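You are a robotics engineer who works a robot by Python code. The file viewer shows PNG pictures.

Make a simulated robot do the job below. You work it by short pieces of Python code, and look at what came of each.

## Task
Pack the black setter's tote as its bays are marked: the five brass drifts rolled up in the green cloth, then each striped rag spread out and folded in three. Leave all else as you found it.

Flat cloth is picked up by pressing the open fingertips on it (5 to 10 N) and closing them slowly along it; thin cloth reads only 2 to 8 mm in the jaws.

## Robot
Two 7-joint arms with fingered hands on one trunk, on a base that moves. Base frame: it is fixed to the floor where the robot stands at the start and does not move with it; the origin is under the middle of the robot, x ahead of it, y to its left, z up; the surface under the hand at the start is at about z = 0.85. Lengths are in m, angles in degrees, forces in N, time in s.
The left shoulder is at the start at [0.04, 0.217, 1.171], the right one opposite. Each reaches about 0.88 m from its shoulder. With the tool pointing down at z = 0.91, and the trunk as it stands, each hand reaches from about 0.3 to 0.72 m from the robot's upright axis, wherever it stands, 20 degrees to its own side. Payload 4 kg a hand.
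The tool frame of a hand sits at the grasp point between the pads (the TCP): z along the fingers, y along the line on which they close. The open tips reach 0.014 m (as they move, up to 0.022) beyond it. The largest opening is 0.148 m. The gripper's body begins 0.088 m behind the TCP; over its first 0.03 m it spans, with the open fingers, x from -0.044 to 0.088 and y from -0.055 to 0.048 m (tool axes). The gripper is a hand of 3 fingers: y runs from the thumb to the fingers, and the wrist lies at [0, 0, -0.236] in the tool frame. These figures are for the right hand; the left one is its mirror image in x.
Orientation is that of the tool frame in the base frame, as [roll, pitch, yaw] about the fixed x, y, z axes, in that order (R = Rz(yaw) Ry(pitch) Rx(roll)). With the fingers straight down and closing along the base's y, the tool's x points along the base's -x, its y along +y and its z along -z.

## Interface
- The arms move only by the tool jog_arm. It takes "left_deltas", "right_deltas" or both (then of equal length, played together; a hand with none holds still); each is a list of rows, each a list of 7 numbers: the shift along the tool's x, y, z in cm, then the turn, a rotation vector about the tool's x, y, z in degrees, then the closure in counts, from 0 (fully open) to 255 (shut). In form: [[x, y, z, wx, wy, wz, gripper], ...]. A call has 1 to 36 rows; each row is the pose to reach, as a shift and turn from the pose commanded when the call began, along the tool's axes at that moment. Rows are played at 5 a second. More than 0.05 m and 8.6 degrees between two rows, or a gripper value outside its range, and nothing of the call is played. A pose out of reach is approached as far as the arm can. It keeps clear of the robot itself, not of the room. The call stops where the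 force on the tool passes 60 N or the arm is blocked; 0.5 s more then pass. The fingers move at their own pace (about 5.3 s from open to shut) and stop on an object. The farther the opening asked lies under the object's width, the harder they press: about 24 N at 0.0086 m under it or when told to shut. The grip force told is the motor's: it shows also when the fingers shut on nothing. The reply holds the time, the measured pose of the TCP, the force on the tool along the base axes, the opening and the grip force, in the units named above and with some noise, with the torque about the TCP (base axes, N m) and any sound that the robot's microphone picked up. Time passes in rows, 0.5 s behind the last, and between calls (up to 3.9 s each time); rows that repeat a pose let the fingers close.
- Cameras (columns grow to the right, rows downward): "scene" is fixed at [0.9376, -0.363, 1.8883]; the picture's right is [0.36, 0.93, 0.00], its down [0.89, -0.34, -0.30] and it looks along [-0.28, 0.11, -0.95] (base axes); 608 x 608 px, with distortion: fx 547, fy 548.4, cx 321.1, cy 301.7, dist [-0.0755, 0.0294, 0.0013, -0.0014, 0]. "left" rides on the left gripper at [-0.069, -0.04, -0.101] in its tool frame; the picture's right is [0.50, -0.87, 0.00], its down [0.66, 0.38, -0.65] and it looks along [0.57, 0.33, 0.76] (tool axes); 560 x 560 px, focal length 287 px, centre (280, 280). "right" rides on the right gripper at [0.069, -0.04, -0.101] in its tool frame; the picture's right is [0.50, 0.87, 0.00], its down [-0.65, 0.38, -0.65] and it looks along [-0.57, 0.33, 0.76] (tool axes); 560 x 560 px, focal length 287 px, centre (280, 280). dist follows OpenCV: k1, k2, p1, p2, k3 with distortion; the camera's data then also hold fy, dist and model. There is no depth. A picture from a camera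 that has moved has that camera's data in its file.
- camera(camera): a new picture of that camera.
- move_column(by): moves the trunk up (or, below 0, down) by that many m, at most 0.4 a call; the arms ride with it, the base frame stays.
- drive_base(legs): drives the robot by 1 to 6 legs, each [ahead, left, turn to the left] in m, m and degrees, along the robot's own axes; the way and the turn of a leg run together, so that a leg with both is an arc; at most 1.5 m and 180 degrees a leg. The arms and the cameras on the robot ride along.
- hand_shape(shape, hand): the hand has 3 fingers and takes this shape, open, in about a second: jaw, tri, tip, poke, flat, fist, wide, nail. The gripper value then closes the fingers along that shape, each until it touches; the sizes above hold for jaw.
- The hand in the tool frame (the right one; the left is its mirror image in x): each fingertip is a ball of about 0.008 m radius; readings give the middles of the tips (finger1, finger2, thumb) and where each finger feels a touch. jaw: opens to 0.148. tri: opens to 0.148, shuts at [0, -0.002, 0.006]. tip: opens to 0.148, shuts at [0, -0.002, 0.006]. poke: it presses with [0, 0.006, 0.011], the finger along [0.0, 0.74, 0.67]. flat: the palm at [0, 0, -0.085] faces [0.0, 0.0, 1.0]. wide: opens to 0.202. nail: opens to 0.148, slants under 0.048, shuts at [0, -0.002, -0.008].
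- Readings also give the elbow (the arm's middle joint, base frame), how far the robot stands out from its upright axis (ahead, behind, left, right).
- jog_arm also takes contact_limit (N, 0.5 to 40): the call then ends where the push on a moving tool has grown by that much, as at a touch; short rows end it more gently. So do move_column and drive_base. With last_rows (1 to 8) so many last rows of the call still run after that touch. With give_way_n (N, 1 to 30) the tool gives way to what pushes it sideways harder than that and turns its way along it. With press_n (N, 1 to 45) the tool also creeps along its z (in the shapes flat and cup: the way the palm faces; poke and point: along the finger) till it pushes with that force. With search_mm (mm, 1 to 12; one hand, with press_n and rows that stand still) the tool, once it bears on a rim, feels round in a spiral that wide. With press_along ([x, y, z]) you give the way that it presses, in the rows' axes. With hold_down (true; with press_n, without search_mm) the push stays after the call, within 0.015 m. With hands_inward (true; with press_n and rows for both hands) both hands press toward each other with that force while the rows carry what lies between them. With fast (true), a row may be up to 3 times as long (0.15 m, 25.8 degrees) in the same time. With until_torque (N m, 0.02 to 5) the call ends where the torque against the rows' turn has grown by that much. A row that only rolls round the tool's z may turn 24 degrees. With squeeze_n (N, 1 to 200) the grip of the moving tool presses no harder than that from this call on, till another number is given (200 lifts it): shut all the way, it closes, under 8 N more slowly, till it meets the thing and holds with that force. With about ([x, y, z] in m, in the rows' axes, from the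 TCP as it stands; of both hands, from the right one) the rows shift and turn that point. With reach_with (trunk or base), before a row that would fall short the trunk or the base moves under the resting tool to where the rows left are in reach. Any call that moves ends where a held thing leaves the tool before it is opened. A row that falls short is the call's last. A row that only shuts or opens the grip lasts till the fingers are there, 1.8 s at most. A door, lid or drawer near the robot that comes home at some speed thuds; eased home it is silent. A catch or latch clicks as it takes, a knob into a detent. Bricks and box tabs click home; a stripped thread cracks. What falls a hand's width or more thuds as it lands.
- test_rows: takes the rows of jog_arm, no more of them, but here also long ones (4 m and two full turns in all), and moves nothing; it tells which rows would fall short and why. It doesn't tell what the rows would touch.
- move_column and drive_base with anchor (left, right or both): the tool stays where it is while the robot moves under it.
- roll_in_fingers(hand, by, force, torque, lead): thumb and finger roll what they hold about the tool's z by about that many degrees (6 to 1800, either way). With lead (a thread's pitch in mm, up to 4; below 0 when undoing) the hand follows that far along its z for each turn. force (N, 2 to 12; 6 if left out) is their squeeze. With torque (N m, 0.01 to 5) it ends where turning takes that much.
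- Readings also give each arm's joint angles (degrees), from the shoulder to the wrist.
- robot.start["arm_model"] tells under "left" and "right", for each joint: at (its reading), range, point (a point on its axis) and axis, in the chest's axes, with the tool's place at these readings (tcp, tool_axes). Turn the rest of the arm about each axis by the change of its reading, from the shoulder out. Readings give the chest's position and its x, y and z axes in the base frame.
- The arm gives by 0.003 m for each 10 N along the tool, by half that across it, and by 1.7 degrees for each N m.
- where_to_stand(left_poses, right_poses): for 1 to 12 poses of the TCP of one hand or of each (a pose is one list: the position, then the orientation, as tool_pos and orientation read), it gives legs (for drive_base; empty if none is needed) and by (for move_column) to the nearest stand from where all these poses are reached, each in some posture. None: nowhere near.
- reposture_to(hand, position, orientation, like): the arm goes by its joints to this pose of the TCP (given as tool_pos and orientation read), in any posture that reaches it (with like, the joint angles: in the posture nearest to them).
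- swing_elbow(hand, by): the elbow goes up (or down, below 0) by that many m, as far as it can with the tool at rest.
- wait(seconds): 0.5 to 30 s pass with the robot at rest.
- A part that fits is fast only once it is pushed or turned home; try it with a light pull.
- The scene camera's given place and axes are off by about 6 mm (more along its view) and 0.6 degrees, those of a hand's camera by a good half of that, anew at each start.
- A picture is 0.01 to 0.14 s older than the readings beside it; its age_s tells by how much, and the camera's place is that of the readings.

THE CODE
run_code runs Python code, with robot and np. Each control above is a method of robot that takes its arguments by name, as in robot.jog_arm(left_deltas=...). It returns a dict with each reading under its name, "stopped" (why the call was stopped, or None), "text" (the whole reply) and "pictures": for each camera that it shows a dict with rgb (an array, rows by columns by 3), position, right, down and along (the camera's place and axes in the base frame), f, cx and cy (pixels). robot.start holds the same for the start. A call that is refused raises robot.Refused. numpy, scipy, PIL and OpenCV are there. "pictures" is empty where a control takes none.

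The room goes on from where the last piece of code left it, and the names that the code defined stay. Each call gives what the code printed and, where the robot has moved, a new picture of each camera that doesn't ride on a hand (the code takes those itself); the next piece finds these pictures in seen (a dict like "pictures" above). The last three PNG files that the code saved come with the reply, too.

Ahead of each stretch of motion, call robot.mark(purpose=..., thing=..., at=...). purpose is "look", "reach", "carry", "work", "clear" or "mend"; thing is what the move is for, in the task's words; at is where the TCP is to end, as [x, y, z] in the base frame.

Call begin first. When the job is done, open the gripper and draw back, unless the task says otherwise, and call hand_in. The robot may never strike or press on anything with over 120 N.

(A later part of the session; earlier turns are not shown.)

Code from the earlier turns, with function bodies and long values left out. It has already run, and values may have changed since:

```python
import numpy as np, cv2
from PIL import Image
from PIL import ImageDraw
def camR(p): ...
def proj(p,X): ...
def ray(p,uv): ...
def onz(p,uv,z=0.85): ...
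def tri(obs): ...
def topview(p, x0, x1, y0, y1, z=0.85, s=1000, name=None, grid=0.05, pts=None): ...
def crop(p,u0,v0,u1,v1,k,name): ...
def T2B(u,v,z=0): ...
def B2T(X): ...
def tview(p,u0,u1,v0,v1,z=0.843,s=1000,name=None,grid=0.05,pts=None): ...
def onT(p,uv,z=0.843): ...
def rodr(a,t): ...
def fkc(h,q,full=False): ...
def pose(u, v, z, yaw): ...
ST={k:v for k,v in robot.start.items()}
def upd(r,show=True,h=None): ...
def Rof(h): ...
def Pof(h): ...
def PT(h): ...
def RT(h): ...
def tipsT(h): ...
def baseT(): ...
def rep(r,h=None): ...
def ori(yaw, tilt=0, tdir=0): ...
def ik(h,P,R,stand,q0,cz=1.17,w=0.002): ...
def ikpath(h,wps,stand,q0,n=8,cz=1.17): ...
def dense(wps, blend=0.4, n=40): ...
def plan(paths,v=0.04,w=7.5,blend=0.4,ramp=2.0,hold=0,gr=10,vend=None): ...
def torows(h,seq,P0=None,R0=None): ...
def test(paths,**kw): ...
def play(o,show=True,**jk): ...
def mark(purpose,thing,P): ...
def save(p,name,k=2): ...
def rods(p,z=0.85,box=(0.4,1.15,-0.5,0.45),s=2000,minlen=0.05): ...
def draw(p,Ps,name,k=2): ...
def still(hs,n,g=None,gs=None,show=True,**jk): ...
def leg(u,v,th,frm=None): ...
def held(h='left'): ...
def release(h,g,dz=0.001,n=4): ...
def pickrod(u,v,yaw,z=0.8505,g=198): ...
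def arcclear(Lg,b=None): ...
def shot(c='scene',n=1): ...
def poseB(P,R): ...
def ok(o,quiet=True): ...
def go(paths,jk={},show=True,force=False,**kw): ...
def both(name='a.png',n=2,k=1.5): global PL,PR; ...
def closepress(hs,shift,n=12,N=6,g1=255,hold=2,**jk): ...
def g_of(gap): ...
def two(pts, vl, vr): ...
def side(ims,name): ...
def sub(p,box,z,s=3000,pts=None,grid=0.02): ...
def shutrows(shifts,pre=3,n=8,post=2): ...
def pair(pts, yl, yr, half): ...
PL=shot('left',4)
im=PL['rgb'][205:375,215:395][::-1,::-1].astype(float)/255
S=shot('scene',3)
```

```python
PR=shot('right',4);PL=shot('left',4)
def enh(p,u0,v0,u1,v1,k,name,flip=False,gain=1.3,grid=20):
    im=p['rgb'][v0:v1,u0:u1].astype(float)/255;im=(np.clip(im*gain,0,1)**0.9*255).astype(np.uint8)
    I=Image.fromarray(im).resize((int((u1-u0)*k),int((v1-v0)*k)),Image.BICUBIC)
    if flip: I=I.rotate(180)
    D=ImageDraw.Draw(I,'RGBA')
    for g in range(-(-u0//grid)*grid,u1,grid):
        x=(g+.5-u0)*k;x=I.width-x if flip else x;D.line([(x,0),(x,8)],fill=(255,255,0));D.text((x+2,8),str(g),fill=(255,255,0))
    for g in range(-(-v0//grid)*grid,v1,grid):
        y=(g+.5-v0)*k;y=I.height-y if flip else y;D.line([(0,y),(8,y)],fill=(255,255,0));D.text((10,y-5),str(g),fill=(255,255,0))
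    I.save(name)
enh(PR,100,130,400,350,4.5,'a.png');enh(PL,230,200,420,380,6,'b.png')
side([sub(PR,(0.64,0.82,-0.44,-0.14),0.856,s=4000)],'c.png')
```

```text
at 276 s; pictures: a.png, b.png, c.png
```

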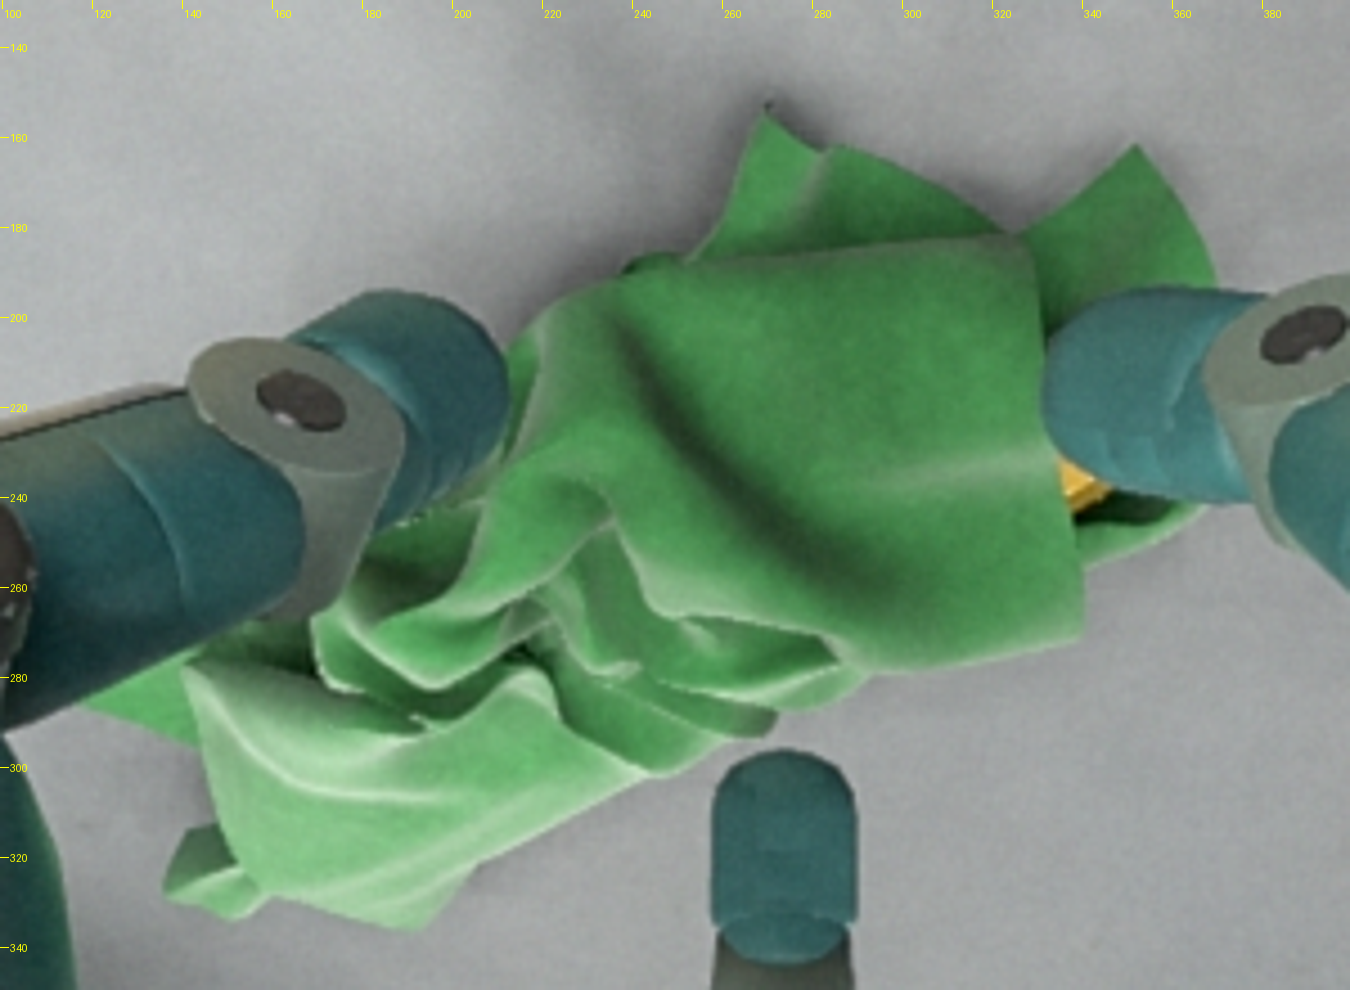

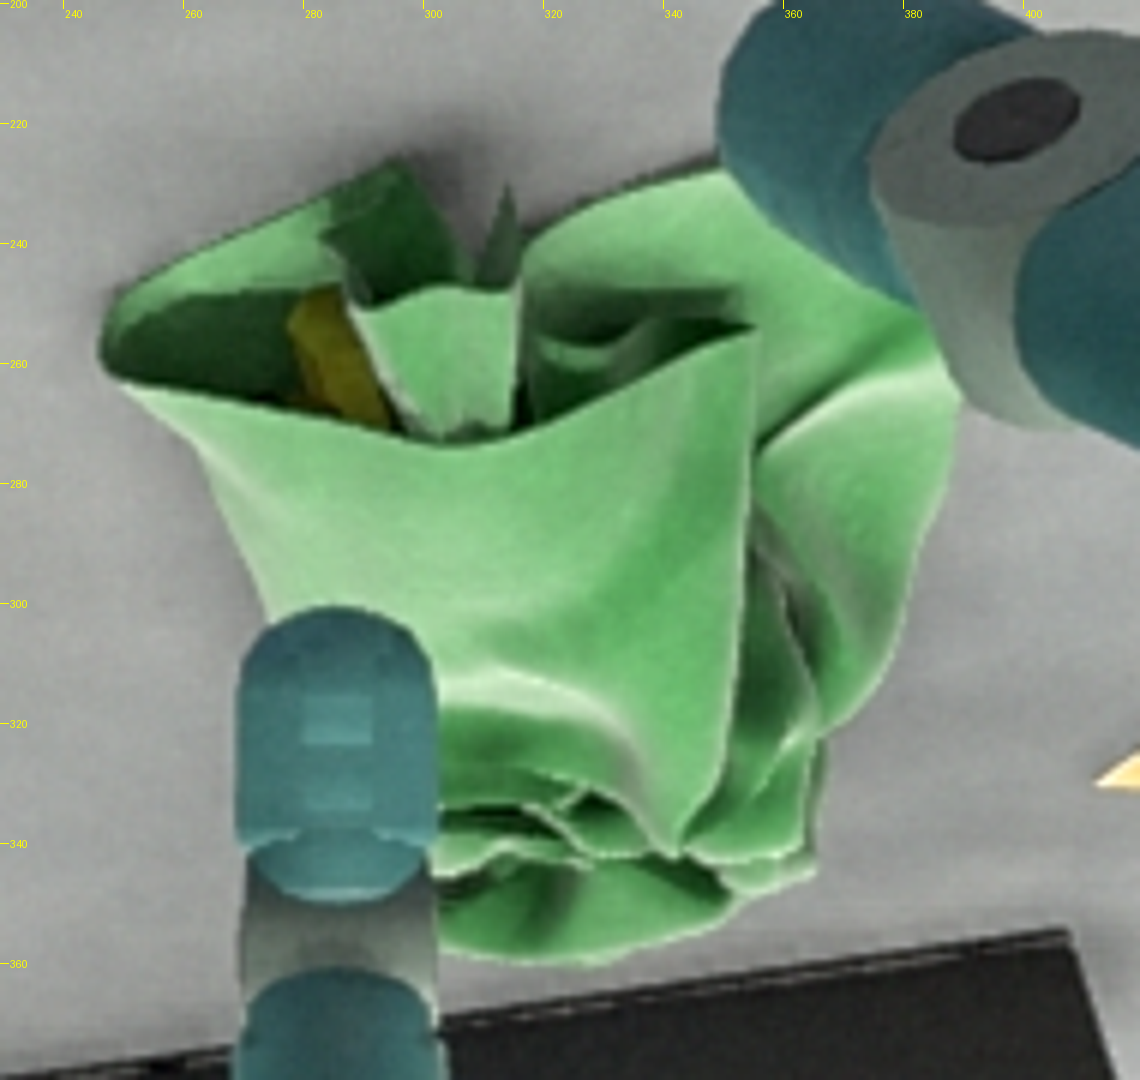

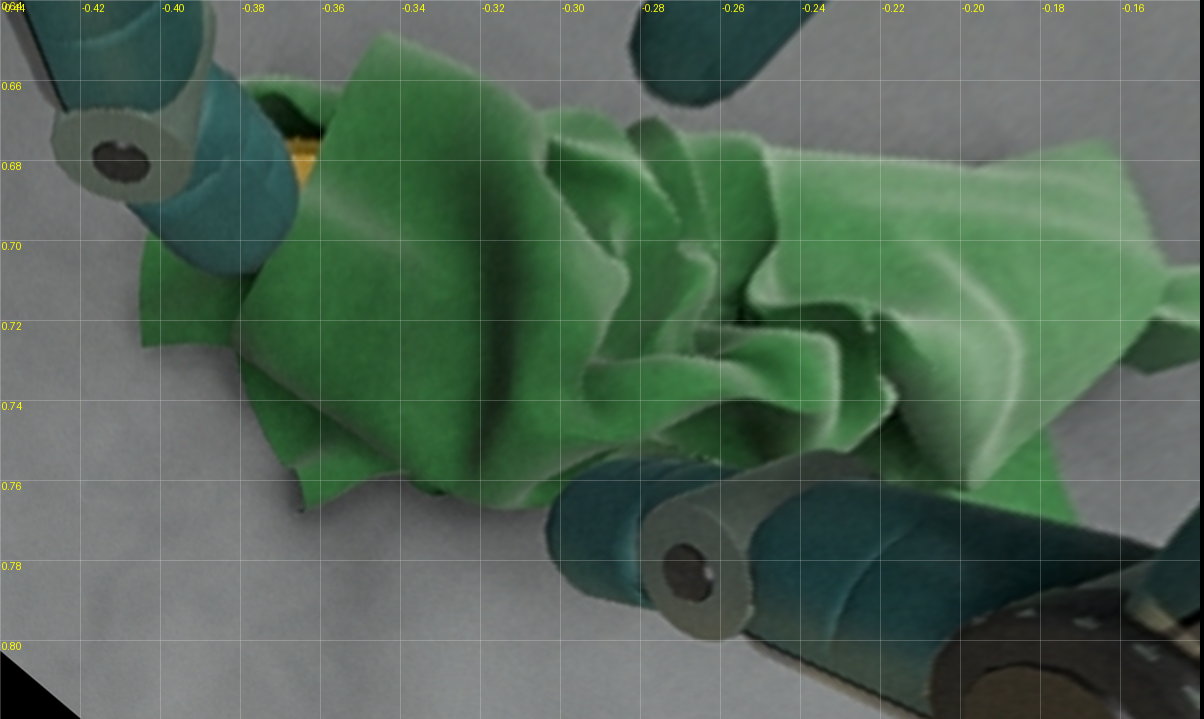

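```python
mark('mend','green cloth',(0.772,-0.205,0.866))
go({'left':[((0.77,-0.19,0.915),ori(182),175),((0.771,-0.203,0.872),ori(180),175)],'right':[((0.756,-0.362,0.92),ori(186),180),((0.754,-0.362,0.874),ori(184),180)]},v=[0.025,0.01],ramp=1.5)
both(n=1)
```

```text
t 279.9 stopped: None | base [ 0.133 -0.277  0.1  ] chest z 1.1699
  left P [ 0.7712 -0.2025  0.8726] z [ 0.  0. -1.] yaw 179.9 F [-0.6 -0.3  0.6] gap 0.0465 grip 0.1 q [86.2, 8.5, -94.9, 50.6, -120.7, 100.1, 11.4]
  right P [ 0.7539 -0.3622  0.8737] z [-0. -0. -1.] yaw -175.8 F [-0.1 -0.3  0.7] gap 0.0441 grip 0.0 q [86.9, 11.6, -96.0, 58.4, -119.9, 99.5, 12.0]
   > left joints allow a turn about the tool's z of: [180.0, -170.0]
   > right joints allow a turn about the tool's z of: [180.0, -180.0]
at 281 s; pictures: scene, a.png
```

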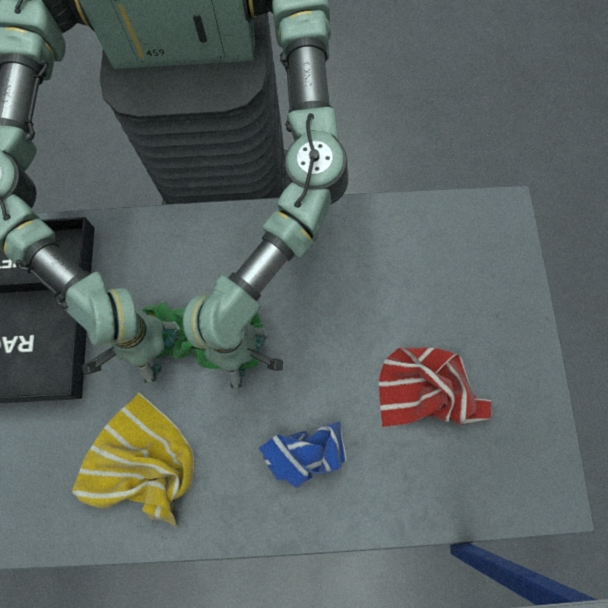

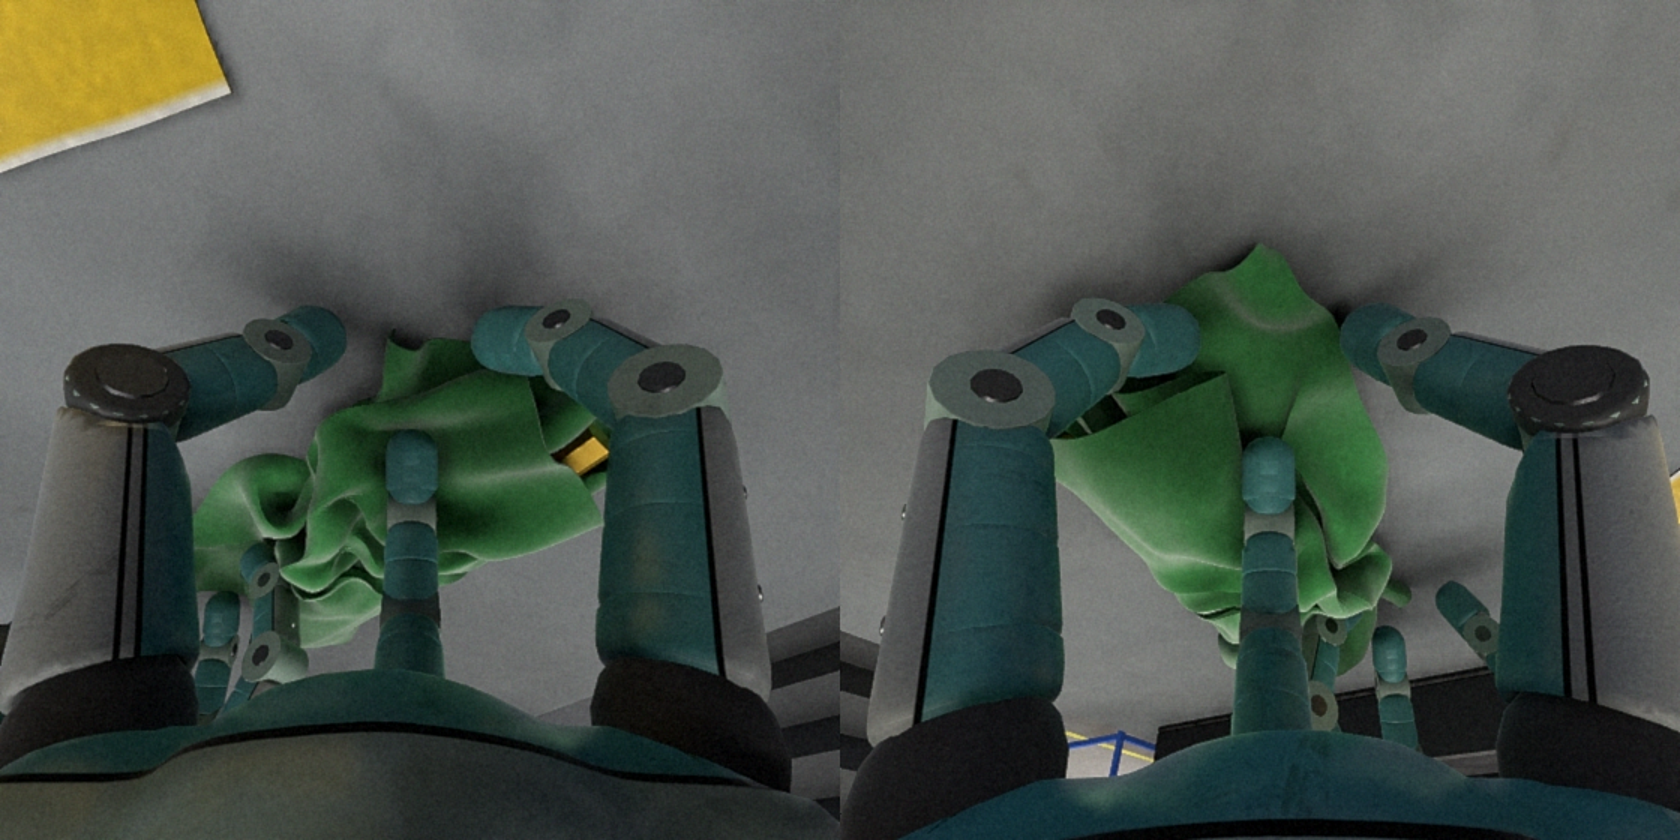

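```python
go({'left':[((0.771,-0.201,0.8675),ori(180),175)],'right':[((0.751,-0.356,0.8675),ori(184),180)]},v=0.005,ramp=1,show=False)
o=shutrows({'left':(0,0,0),'right':(0,0,0)},n=2,post=1)
play(o,press_n=8)
print(ST['left_fingertips'],ST['right_fingertips'])
go({'left':[((0.765,-0.198,0.90),ori(180),255),((0.735,-0.198,0.96),ori(180),255)],'right':[((0.75,-0.358,0.90),ori(182),255),((0.735,-0.366,0.96),ori(180),255)]},v=[0.008,0.015],ramp=1.5)
both(n=1)
```

```text
t 290.2 stopped: None | base [ 0.133 -0.277  0.1  ] chest z 1.17
  left P [ 0.7716 -0.2018  0.8663] z [ 0.01 -0.01 -1.  ] yaw 179.9 F [ 0.6 -0.9  7.1] gap 0.0 grip 23.8 q [85.4, 8.5, -94.6, 49.8, -120.6, 99.0, 11.1]
  right P [ 0.7513 -0.3552  0.8649] z [ 0.01  0.   -1.  ] yaw -176.3 F [0.2 0.5 8.5] gap 0.0 grip 24.0 q [85.8, 11.2, -95.7, 58.6, -120.4, 98.1, 13.9]
   > left_mean force: [-0.43, -0.14, 7.23]
   > left_touch: [-, -, [-0.0031, -0.0069, 0.0158]]
   > right_mean force: [-0.13, 0.19, 7.18]
   > right_touch: [-, -, [0.0023, -0.0064, 0.0155]]
   > left joints allow a turn about the tool's z of: [180.0, -170.0]
   > right joints allow a turn about the tool's z of: [170.0, -180.0]
[[-0.0093, 0.0051, 0.0062], [0.0065, 0.0056, 0.0057], [0.0002, -0.0048, 0.0067]] [[0.0081, 0.0062, 0.0065], [-0.0089, 0.0061, 0.0047], [-0.0007, -0.0062, 0.007]]
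t 293.2 stopped: None | base [ 0.133 -0.277  0.1  ] chest z 1.1699
  left P [ 0.7349 -0.1977  0.9561] z [-0.01  0.01 -1.  ] yaw 179.9 F [-0.1  0.4  0.4] gap 0.0 grip 23.4 q [95.0, 15.0, -94.8, 67.0, -118.9, 107.9, 17.3]
  right P [ 0.7348 -0.3663  0.9562] z [-0. -0. -1.] yaw -179.6 F [ 0.2 -0.4  0.1] gap 0.0 grip 23.7 q [95.4, 15.2, -95.7, 67.3, -117.8, 106.9, 17.3]
   > left joints allow a turn about the tool's z of: [190.0, -170.0]
   > right joints allow a turn about the tool's z of: [170.0, -190.0]
at 294 s; pictures: scene, a.png
```

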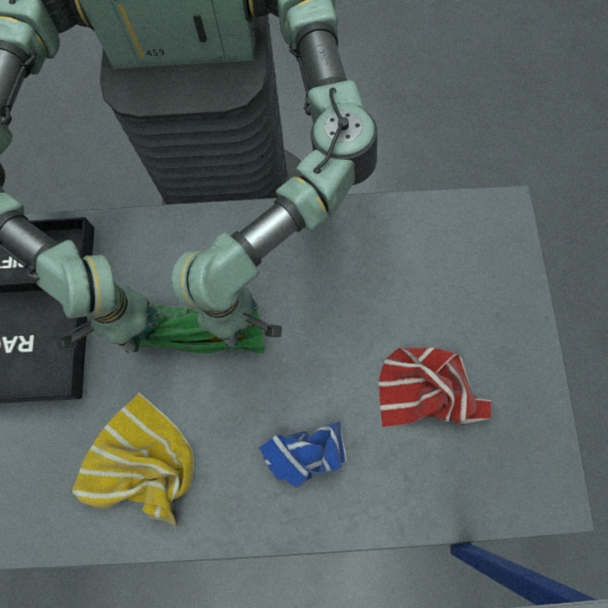

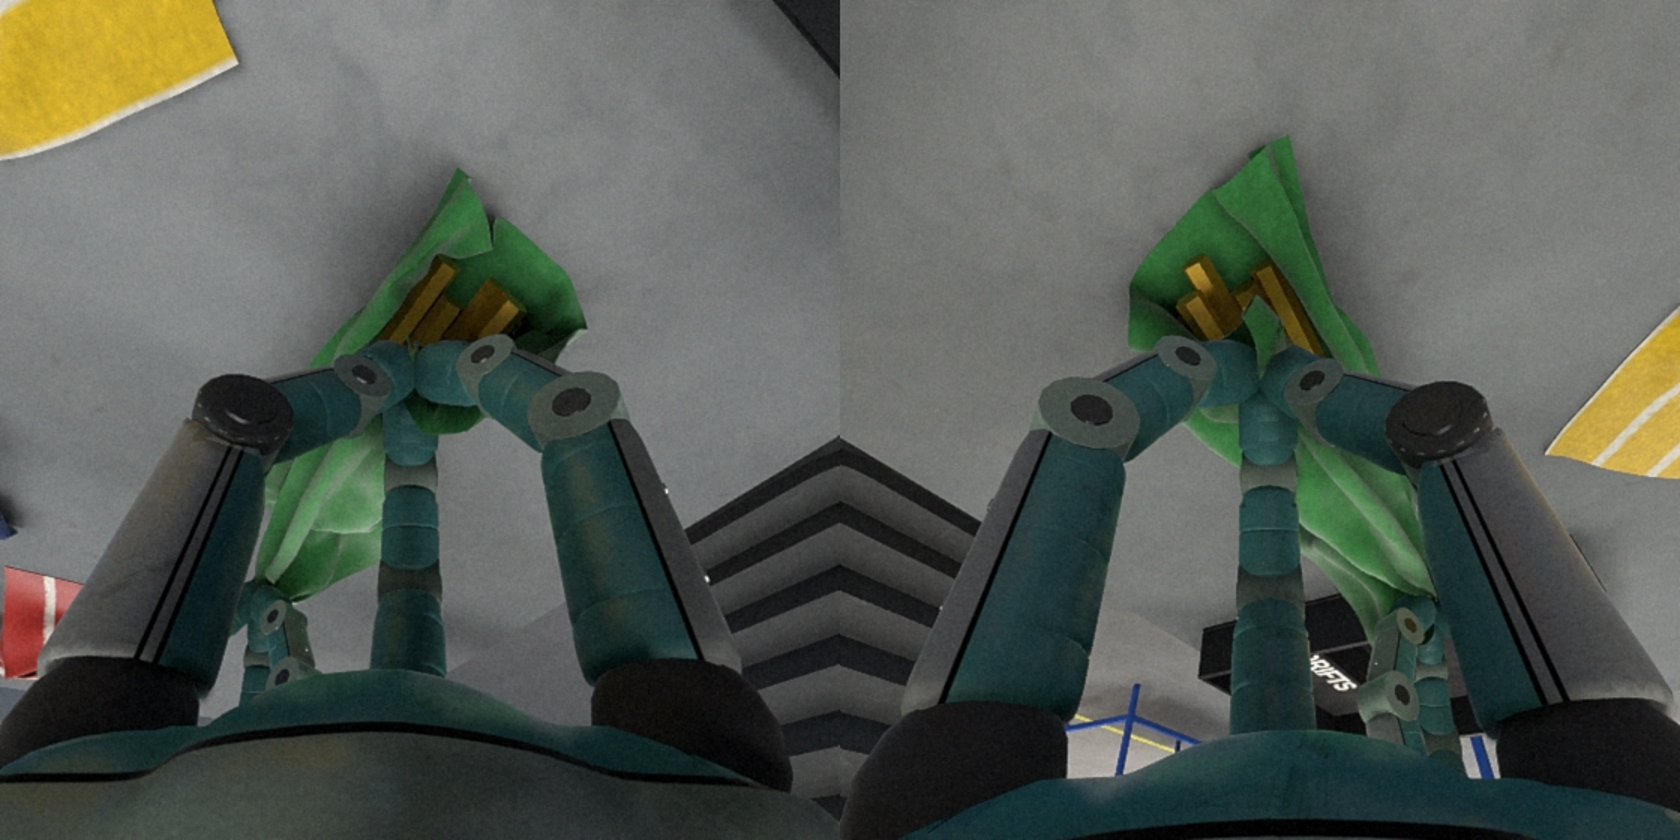

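```python
go(pair([(0.69,-0.283,1.0,0,255),(0.62,-0.283,0.99,0,255)],180,180,0.094),v=0.015,ramp=1.5)
both(n=1)
S=shot('scene',2);tview(S,0.50,0.85,-0.46,-0.12,z=0.86,s=3000,name='c.png',grid=0.02)
```

```text
t 296.6 stopped: None | base [ 0.133 -0.277  0.1  ] chest z 1.1699
  left P [ 0.6196 -0.1897  0.99  ] z [-0. -0. -1.] yaw -179.6 F [ 0.2 -1.  -0.2] gap 0.0 grip 24.5 q [97.7, 26.4, -90.2, 101.0, -119.0, 111.8, 38.8]
  right P [ 0.6202 -0.3769  0.9892] z [-0. -0. -1.] yaw 179.9 F [ 1.3  1.2 -1.3] gap 0.0 grip 24.0 q [98.5, 26.8, -91.6, 101.1, -118.3, 110.8, 38.4]
   > left joints allow a turn about the tool's z of: [210.0, -160.0]
   > right joints allow a turn about the tool's z of: [160.0, -210.0]
at 299 s; pictures: scene, a.png, c.png
```

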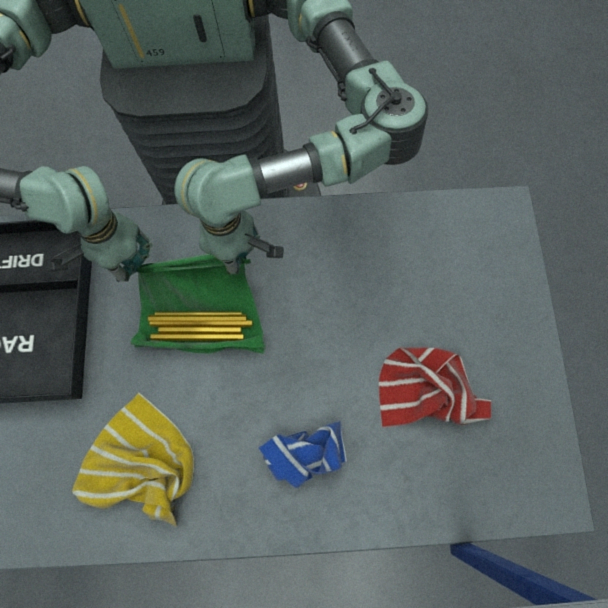

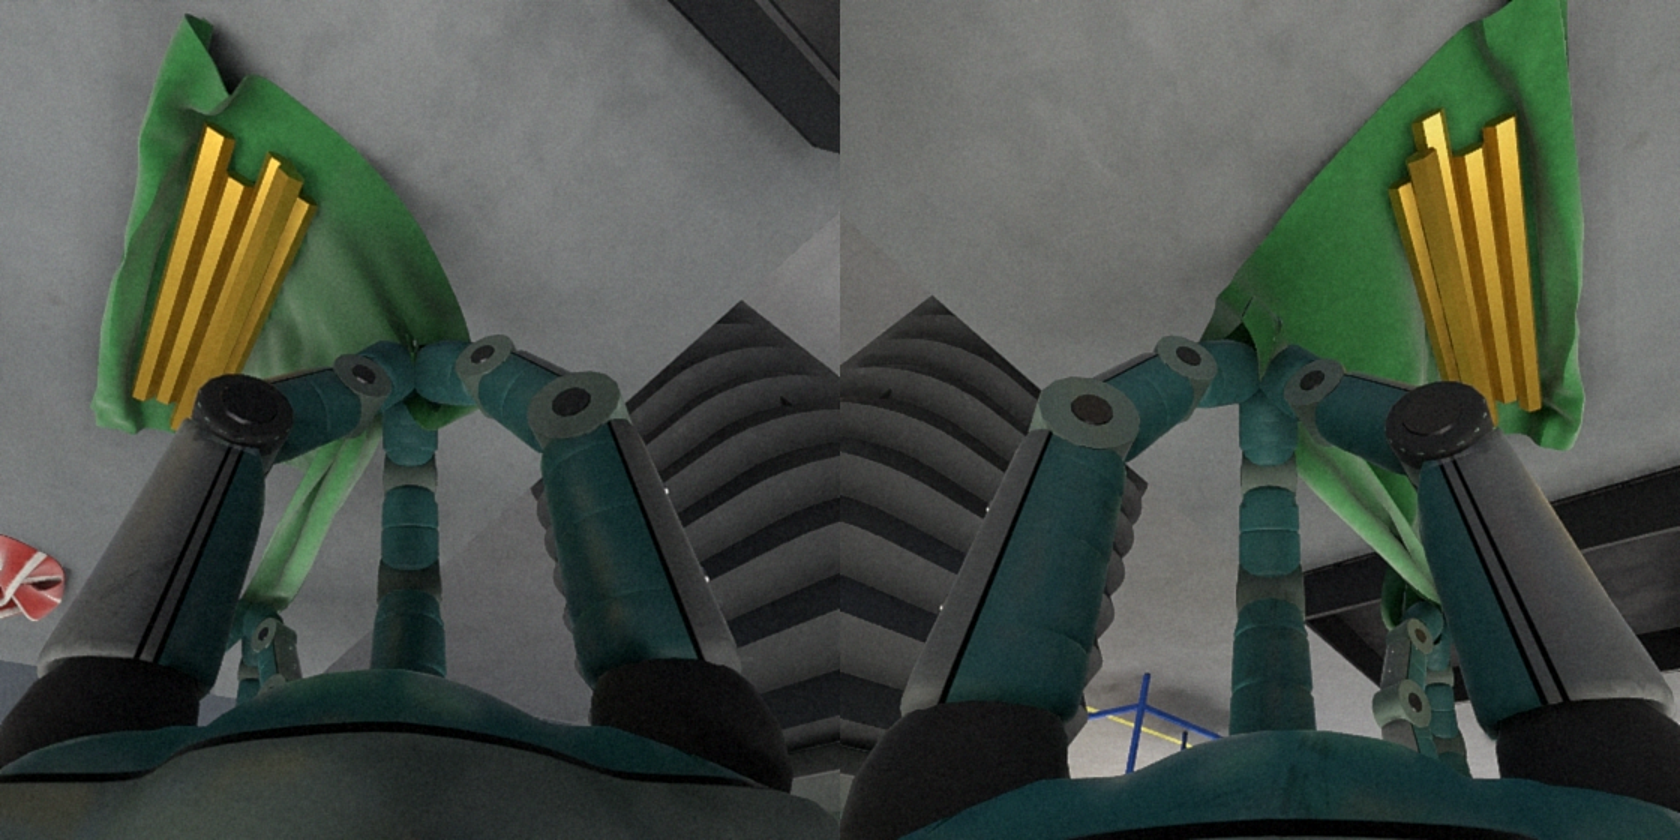

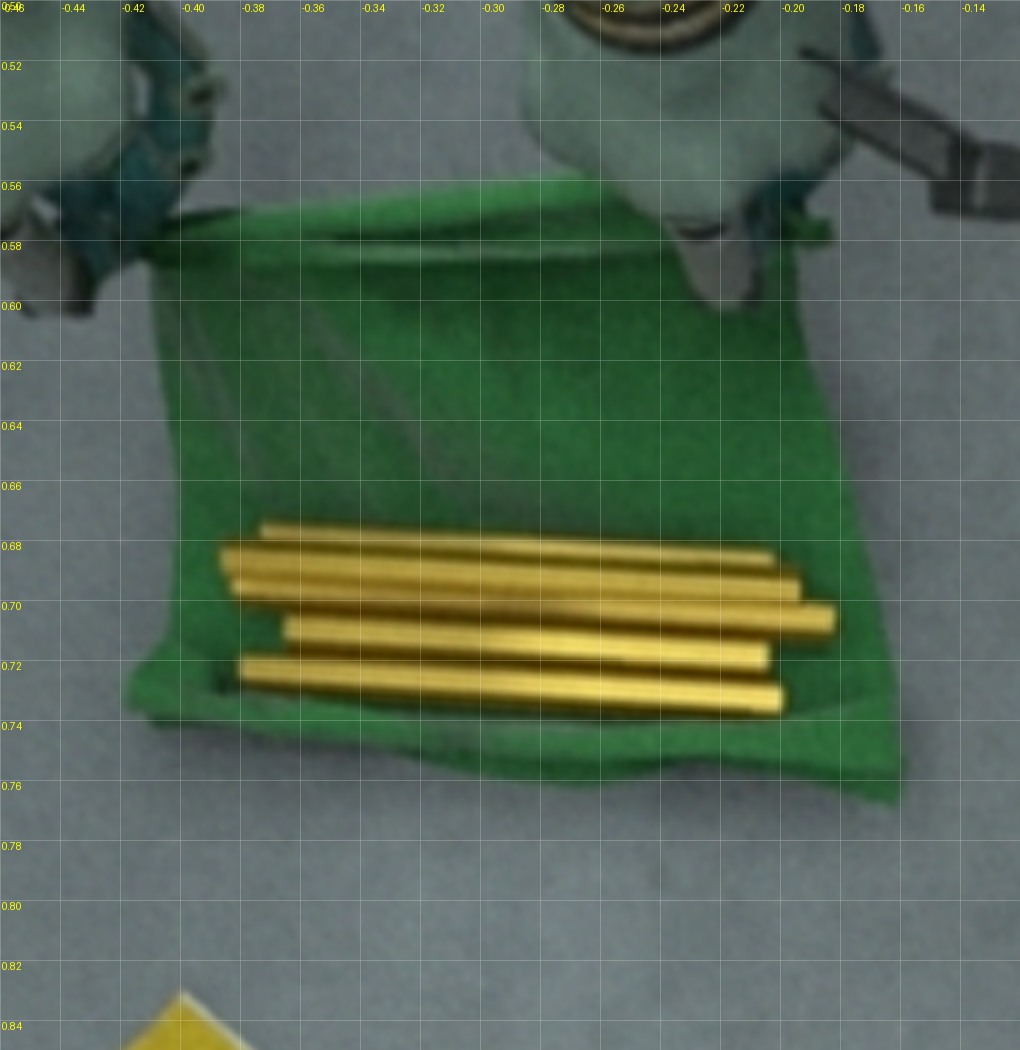

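```python
go(pair([(0.57,-0.283,0.952,3,255),(0.54,-0.283,0.895,6,255),(0.535,-0.283,0.872,6,255)],180,180,0.093),v=[0.018,0.015,0.008],ramp=1.5,show=False)
go(pair([(0.528,-0.283,0.871,4,215),(0.495,-0.283,0.870,0,195),(0.495,-0.283,0.92,0,185),(0.60,-0.283,0.97,0,175)],180,180,0.10),v=[0.004,0.008,0.02,0.03],ramp=1,blend=0.25)
both(n=1)
S=shot('scene',2);tview(S,0.42,0.85,-0.46,-0.12,z=0.855,s=2500,name='c.png',grid=0.02)
```

```text
t 306.5 stopped: None | base [ 0.133 -0.277  0.1  ] chest z 1.1682
  left P [ 0.6    -0.1837  0.9703] z [ 0.  0. -1.] yaw -180.0 F [-0.2  0.  -0.2] gap 0.0447 grip 0.0 q [95.2, 28.4, -89.7, 106.6, -121.3, 111.3, 42.2]
  right P [ 0.5994 -0.3834  0.9703] z [ 0.  0. -1.] yaw 180.0 F [ 0.  -0.1  0. ] gap 0.0458 grip 0.0 q [96.5, 29.1, -91.4, 107.2, -119.6, 109.3, 42.7]
   > left joints allow a turn about the tool's z of: [220.0, -160.0]
   > right joints allow a turn about the tool's z of: [160.0, -220.0]
at 307 s; pictures: scene, a.png, c.png
```

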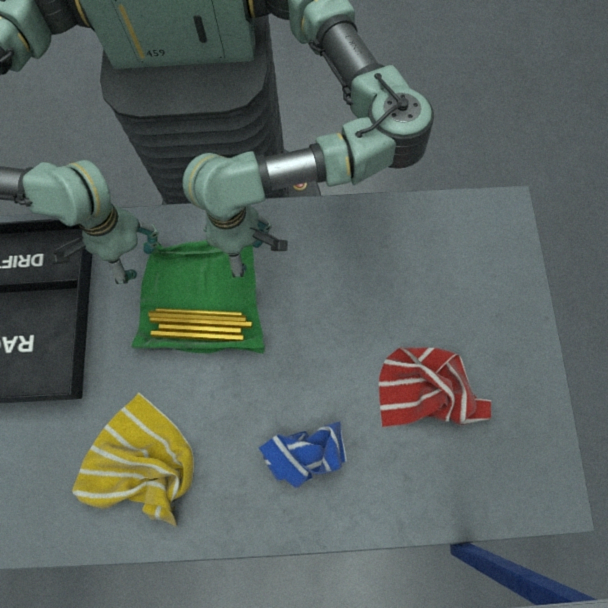

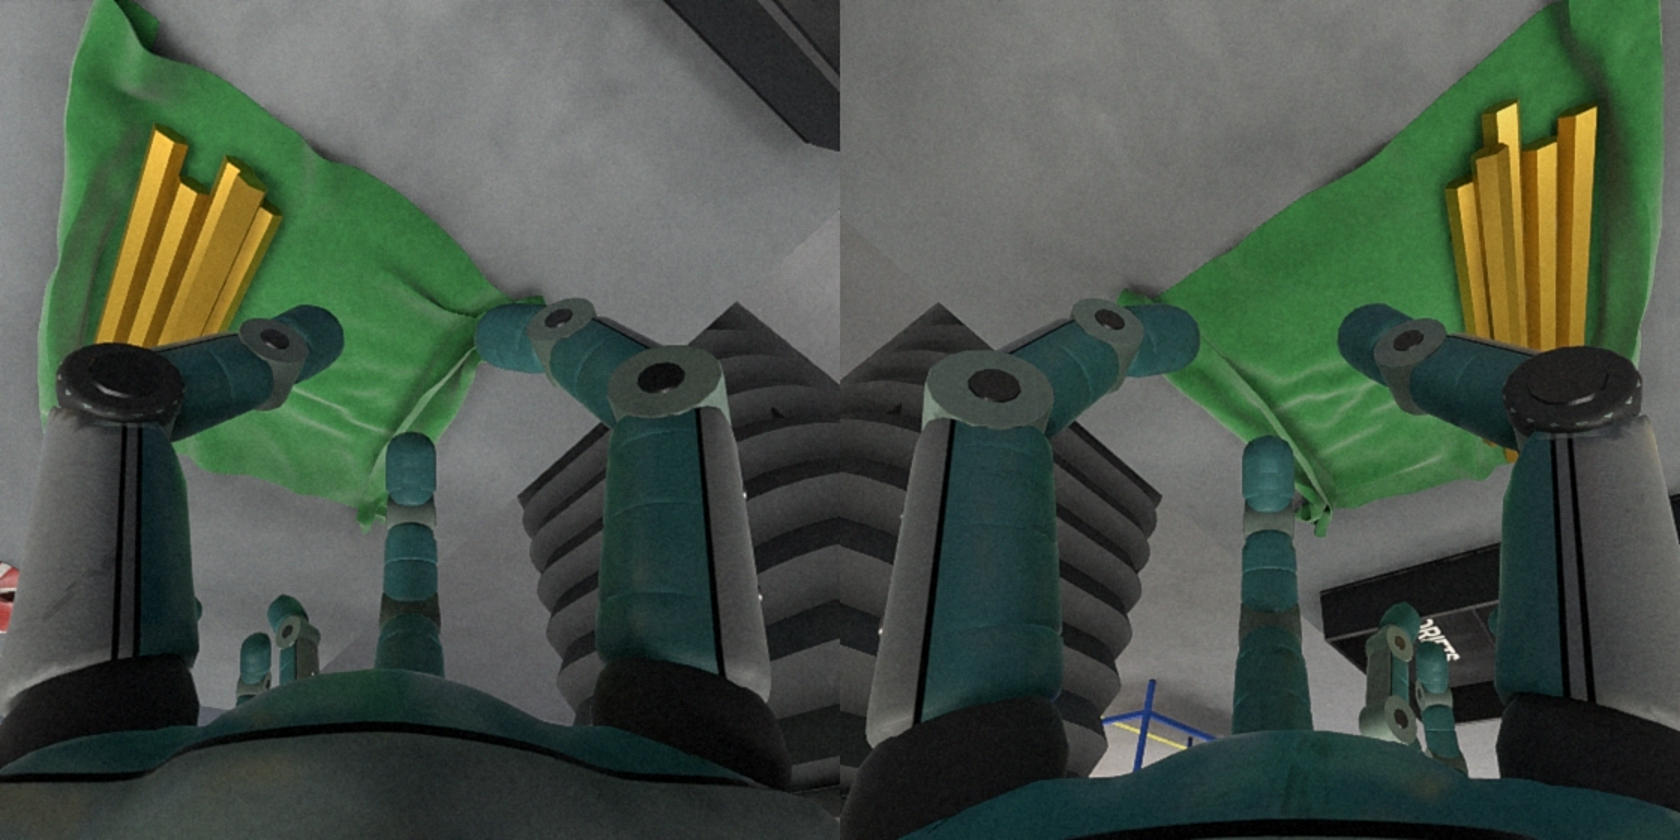

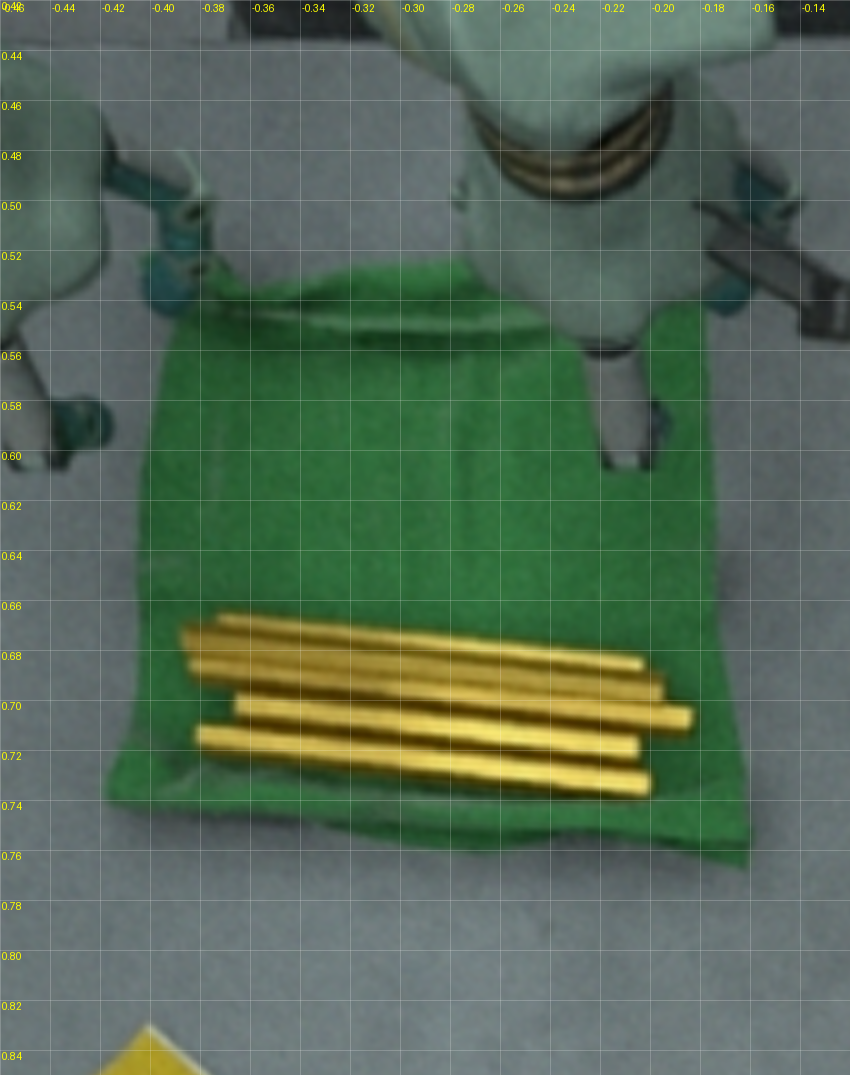

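```python
mark('mend','green cloth',(0.77,-0.2,0.87))
upd(robot.drive_base(legs=[leg(0.2,-0.285,0)]),show=False)
go({'left':[((0.77,-0.17,0.935),ori(205),150)],'right':[((0.755,-0.40,0.935),ori(155),150)]},v=0.03,ramp=1.5)
PR=shot('right',3);PL=shot('left',3)
enh(PR,60,60,500,420,3,'a.png');enh(PL,60,60,500,420,3,'b.png')
```

```text
t 310.1 stopped: None | base [ 0.204 -0.289  0.   ] chest z 1.1682
  left P [ 0.7707 -0.1697  0.9342] z [-0. -0. -1.] yaw -155.0 F [-0.4 -0.2  0.7] gap 0.0594 grip 0.1 q [91.1, 24.0, -91.0, 81.0, -123.8, 108.7, 47.3]
  right P [ 0.7559 -0.4005  0.9347] z [ 0.  0. -1.] yaw 155.1 F [-0.2 -0.5  0.5] gap 0.0592 grip 0.0 q [91.9, 24.1, -92.2, 84.9, -122.6, 107.4, 51.2]
   > left joints allow a turn about the tool's z of: [220.0, -140.0]
   > right joints allow a turn about the tool's z of: [140.0, -230.0]
at 310 s; pictures: scene, a.png, b.png
```

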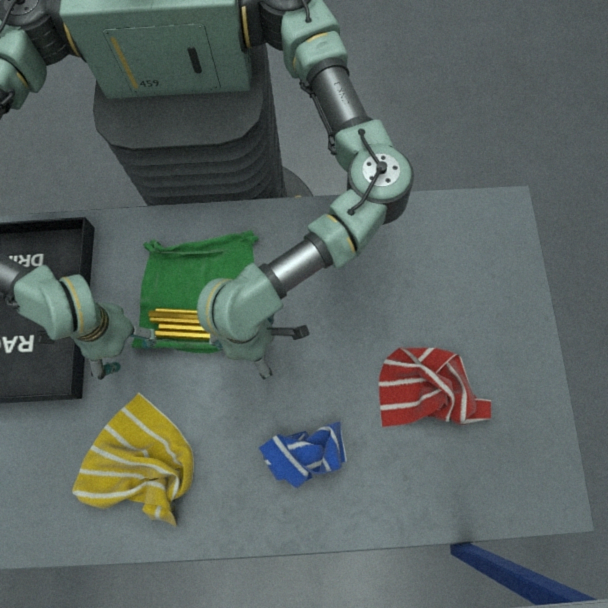

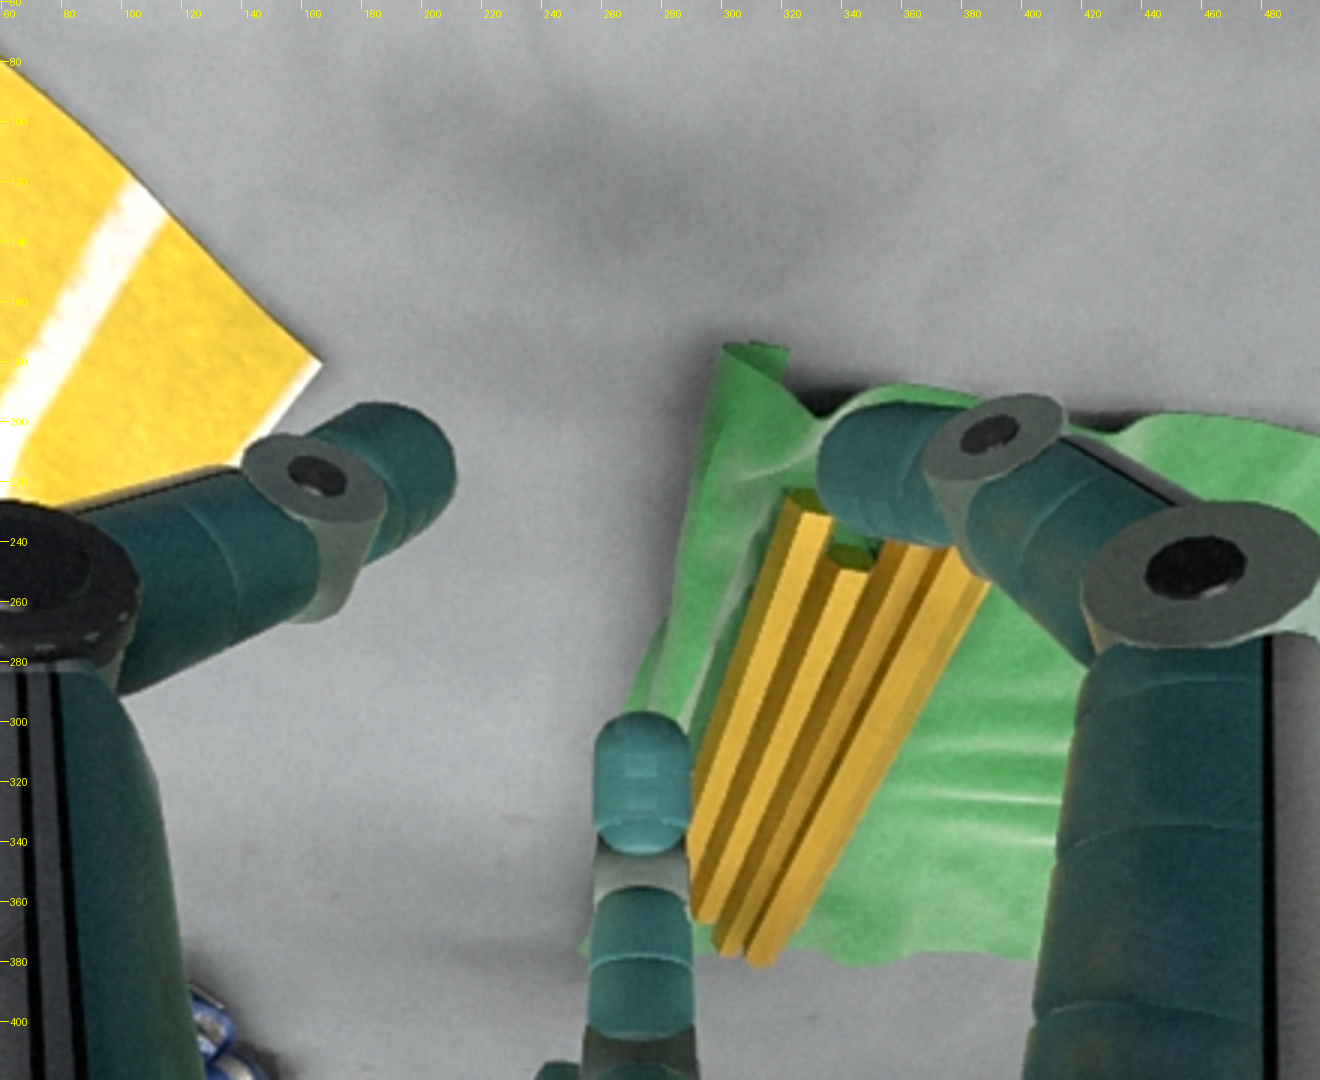

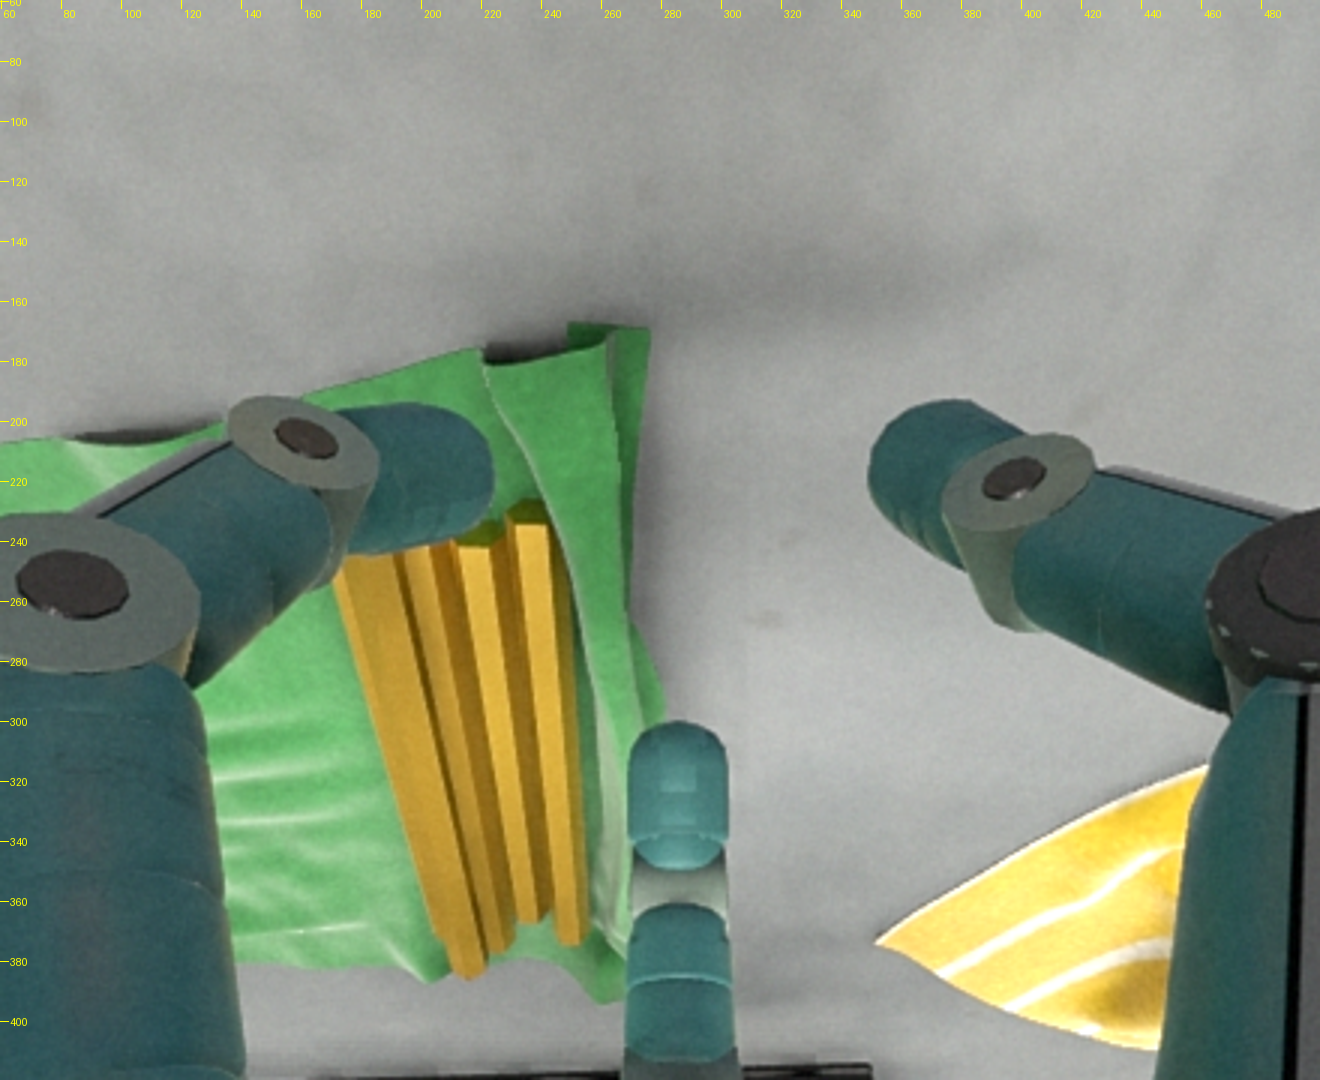

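```python
go({'left':[((0.772,-0.205,0.90),ori(290),172),((0.772,-0.205,0.871),ori(294),172)],'right':[((0.7565,-0.3745,0.90),ori(57),172),((0.7565,-0.3745,0.871),ori(53),172)]},v=[0.02,0.008],ramp=1.5)
both(n=1)
```

```text
t 314.0 stopped: None | base [ 0.204 -0.289  0.   ] chest z 1.1678
  left P [ 0.7727 -0.2052  0.8714] z [ 0.  0. -1.] yaw -65.8 F [-0.6 -0.1  0.7] gap 0.0477 grip 0.1 q [77.4, 18.2, -78.6, 77.1, -142.3, 115.7, 133.1]
  right P [ 0.7567 -0.3744  0.8708] z [-0.01  0.   -1.  ] yaw 53.1 F [-0.2 -0.3  0.7] gap 0.0491 grip 0.1 q [77.2, 19.4, -79.3, 81.2, -141.4, 115.8, 148.2]
   > left joints allow a turn about the tool's z of: [320.0, -50.0]
   > right joints allow a turn about the tool's z of: [30.0, -330.0]
at 314 s; pictures: scene, a.png
```

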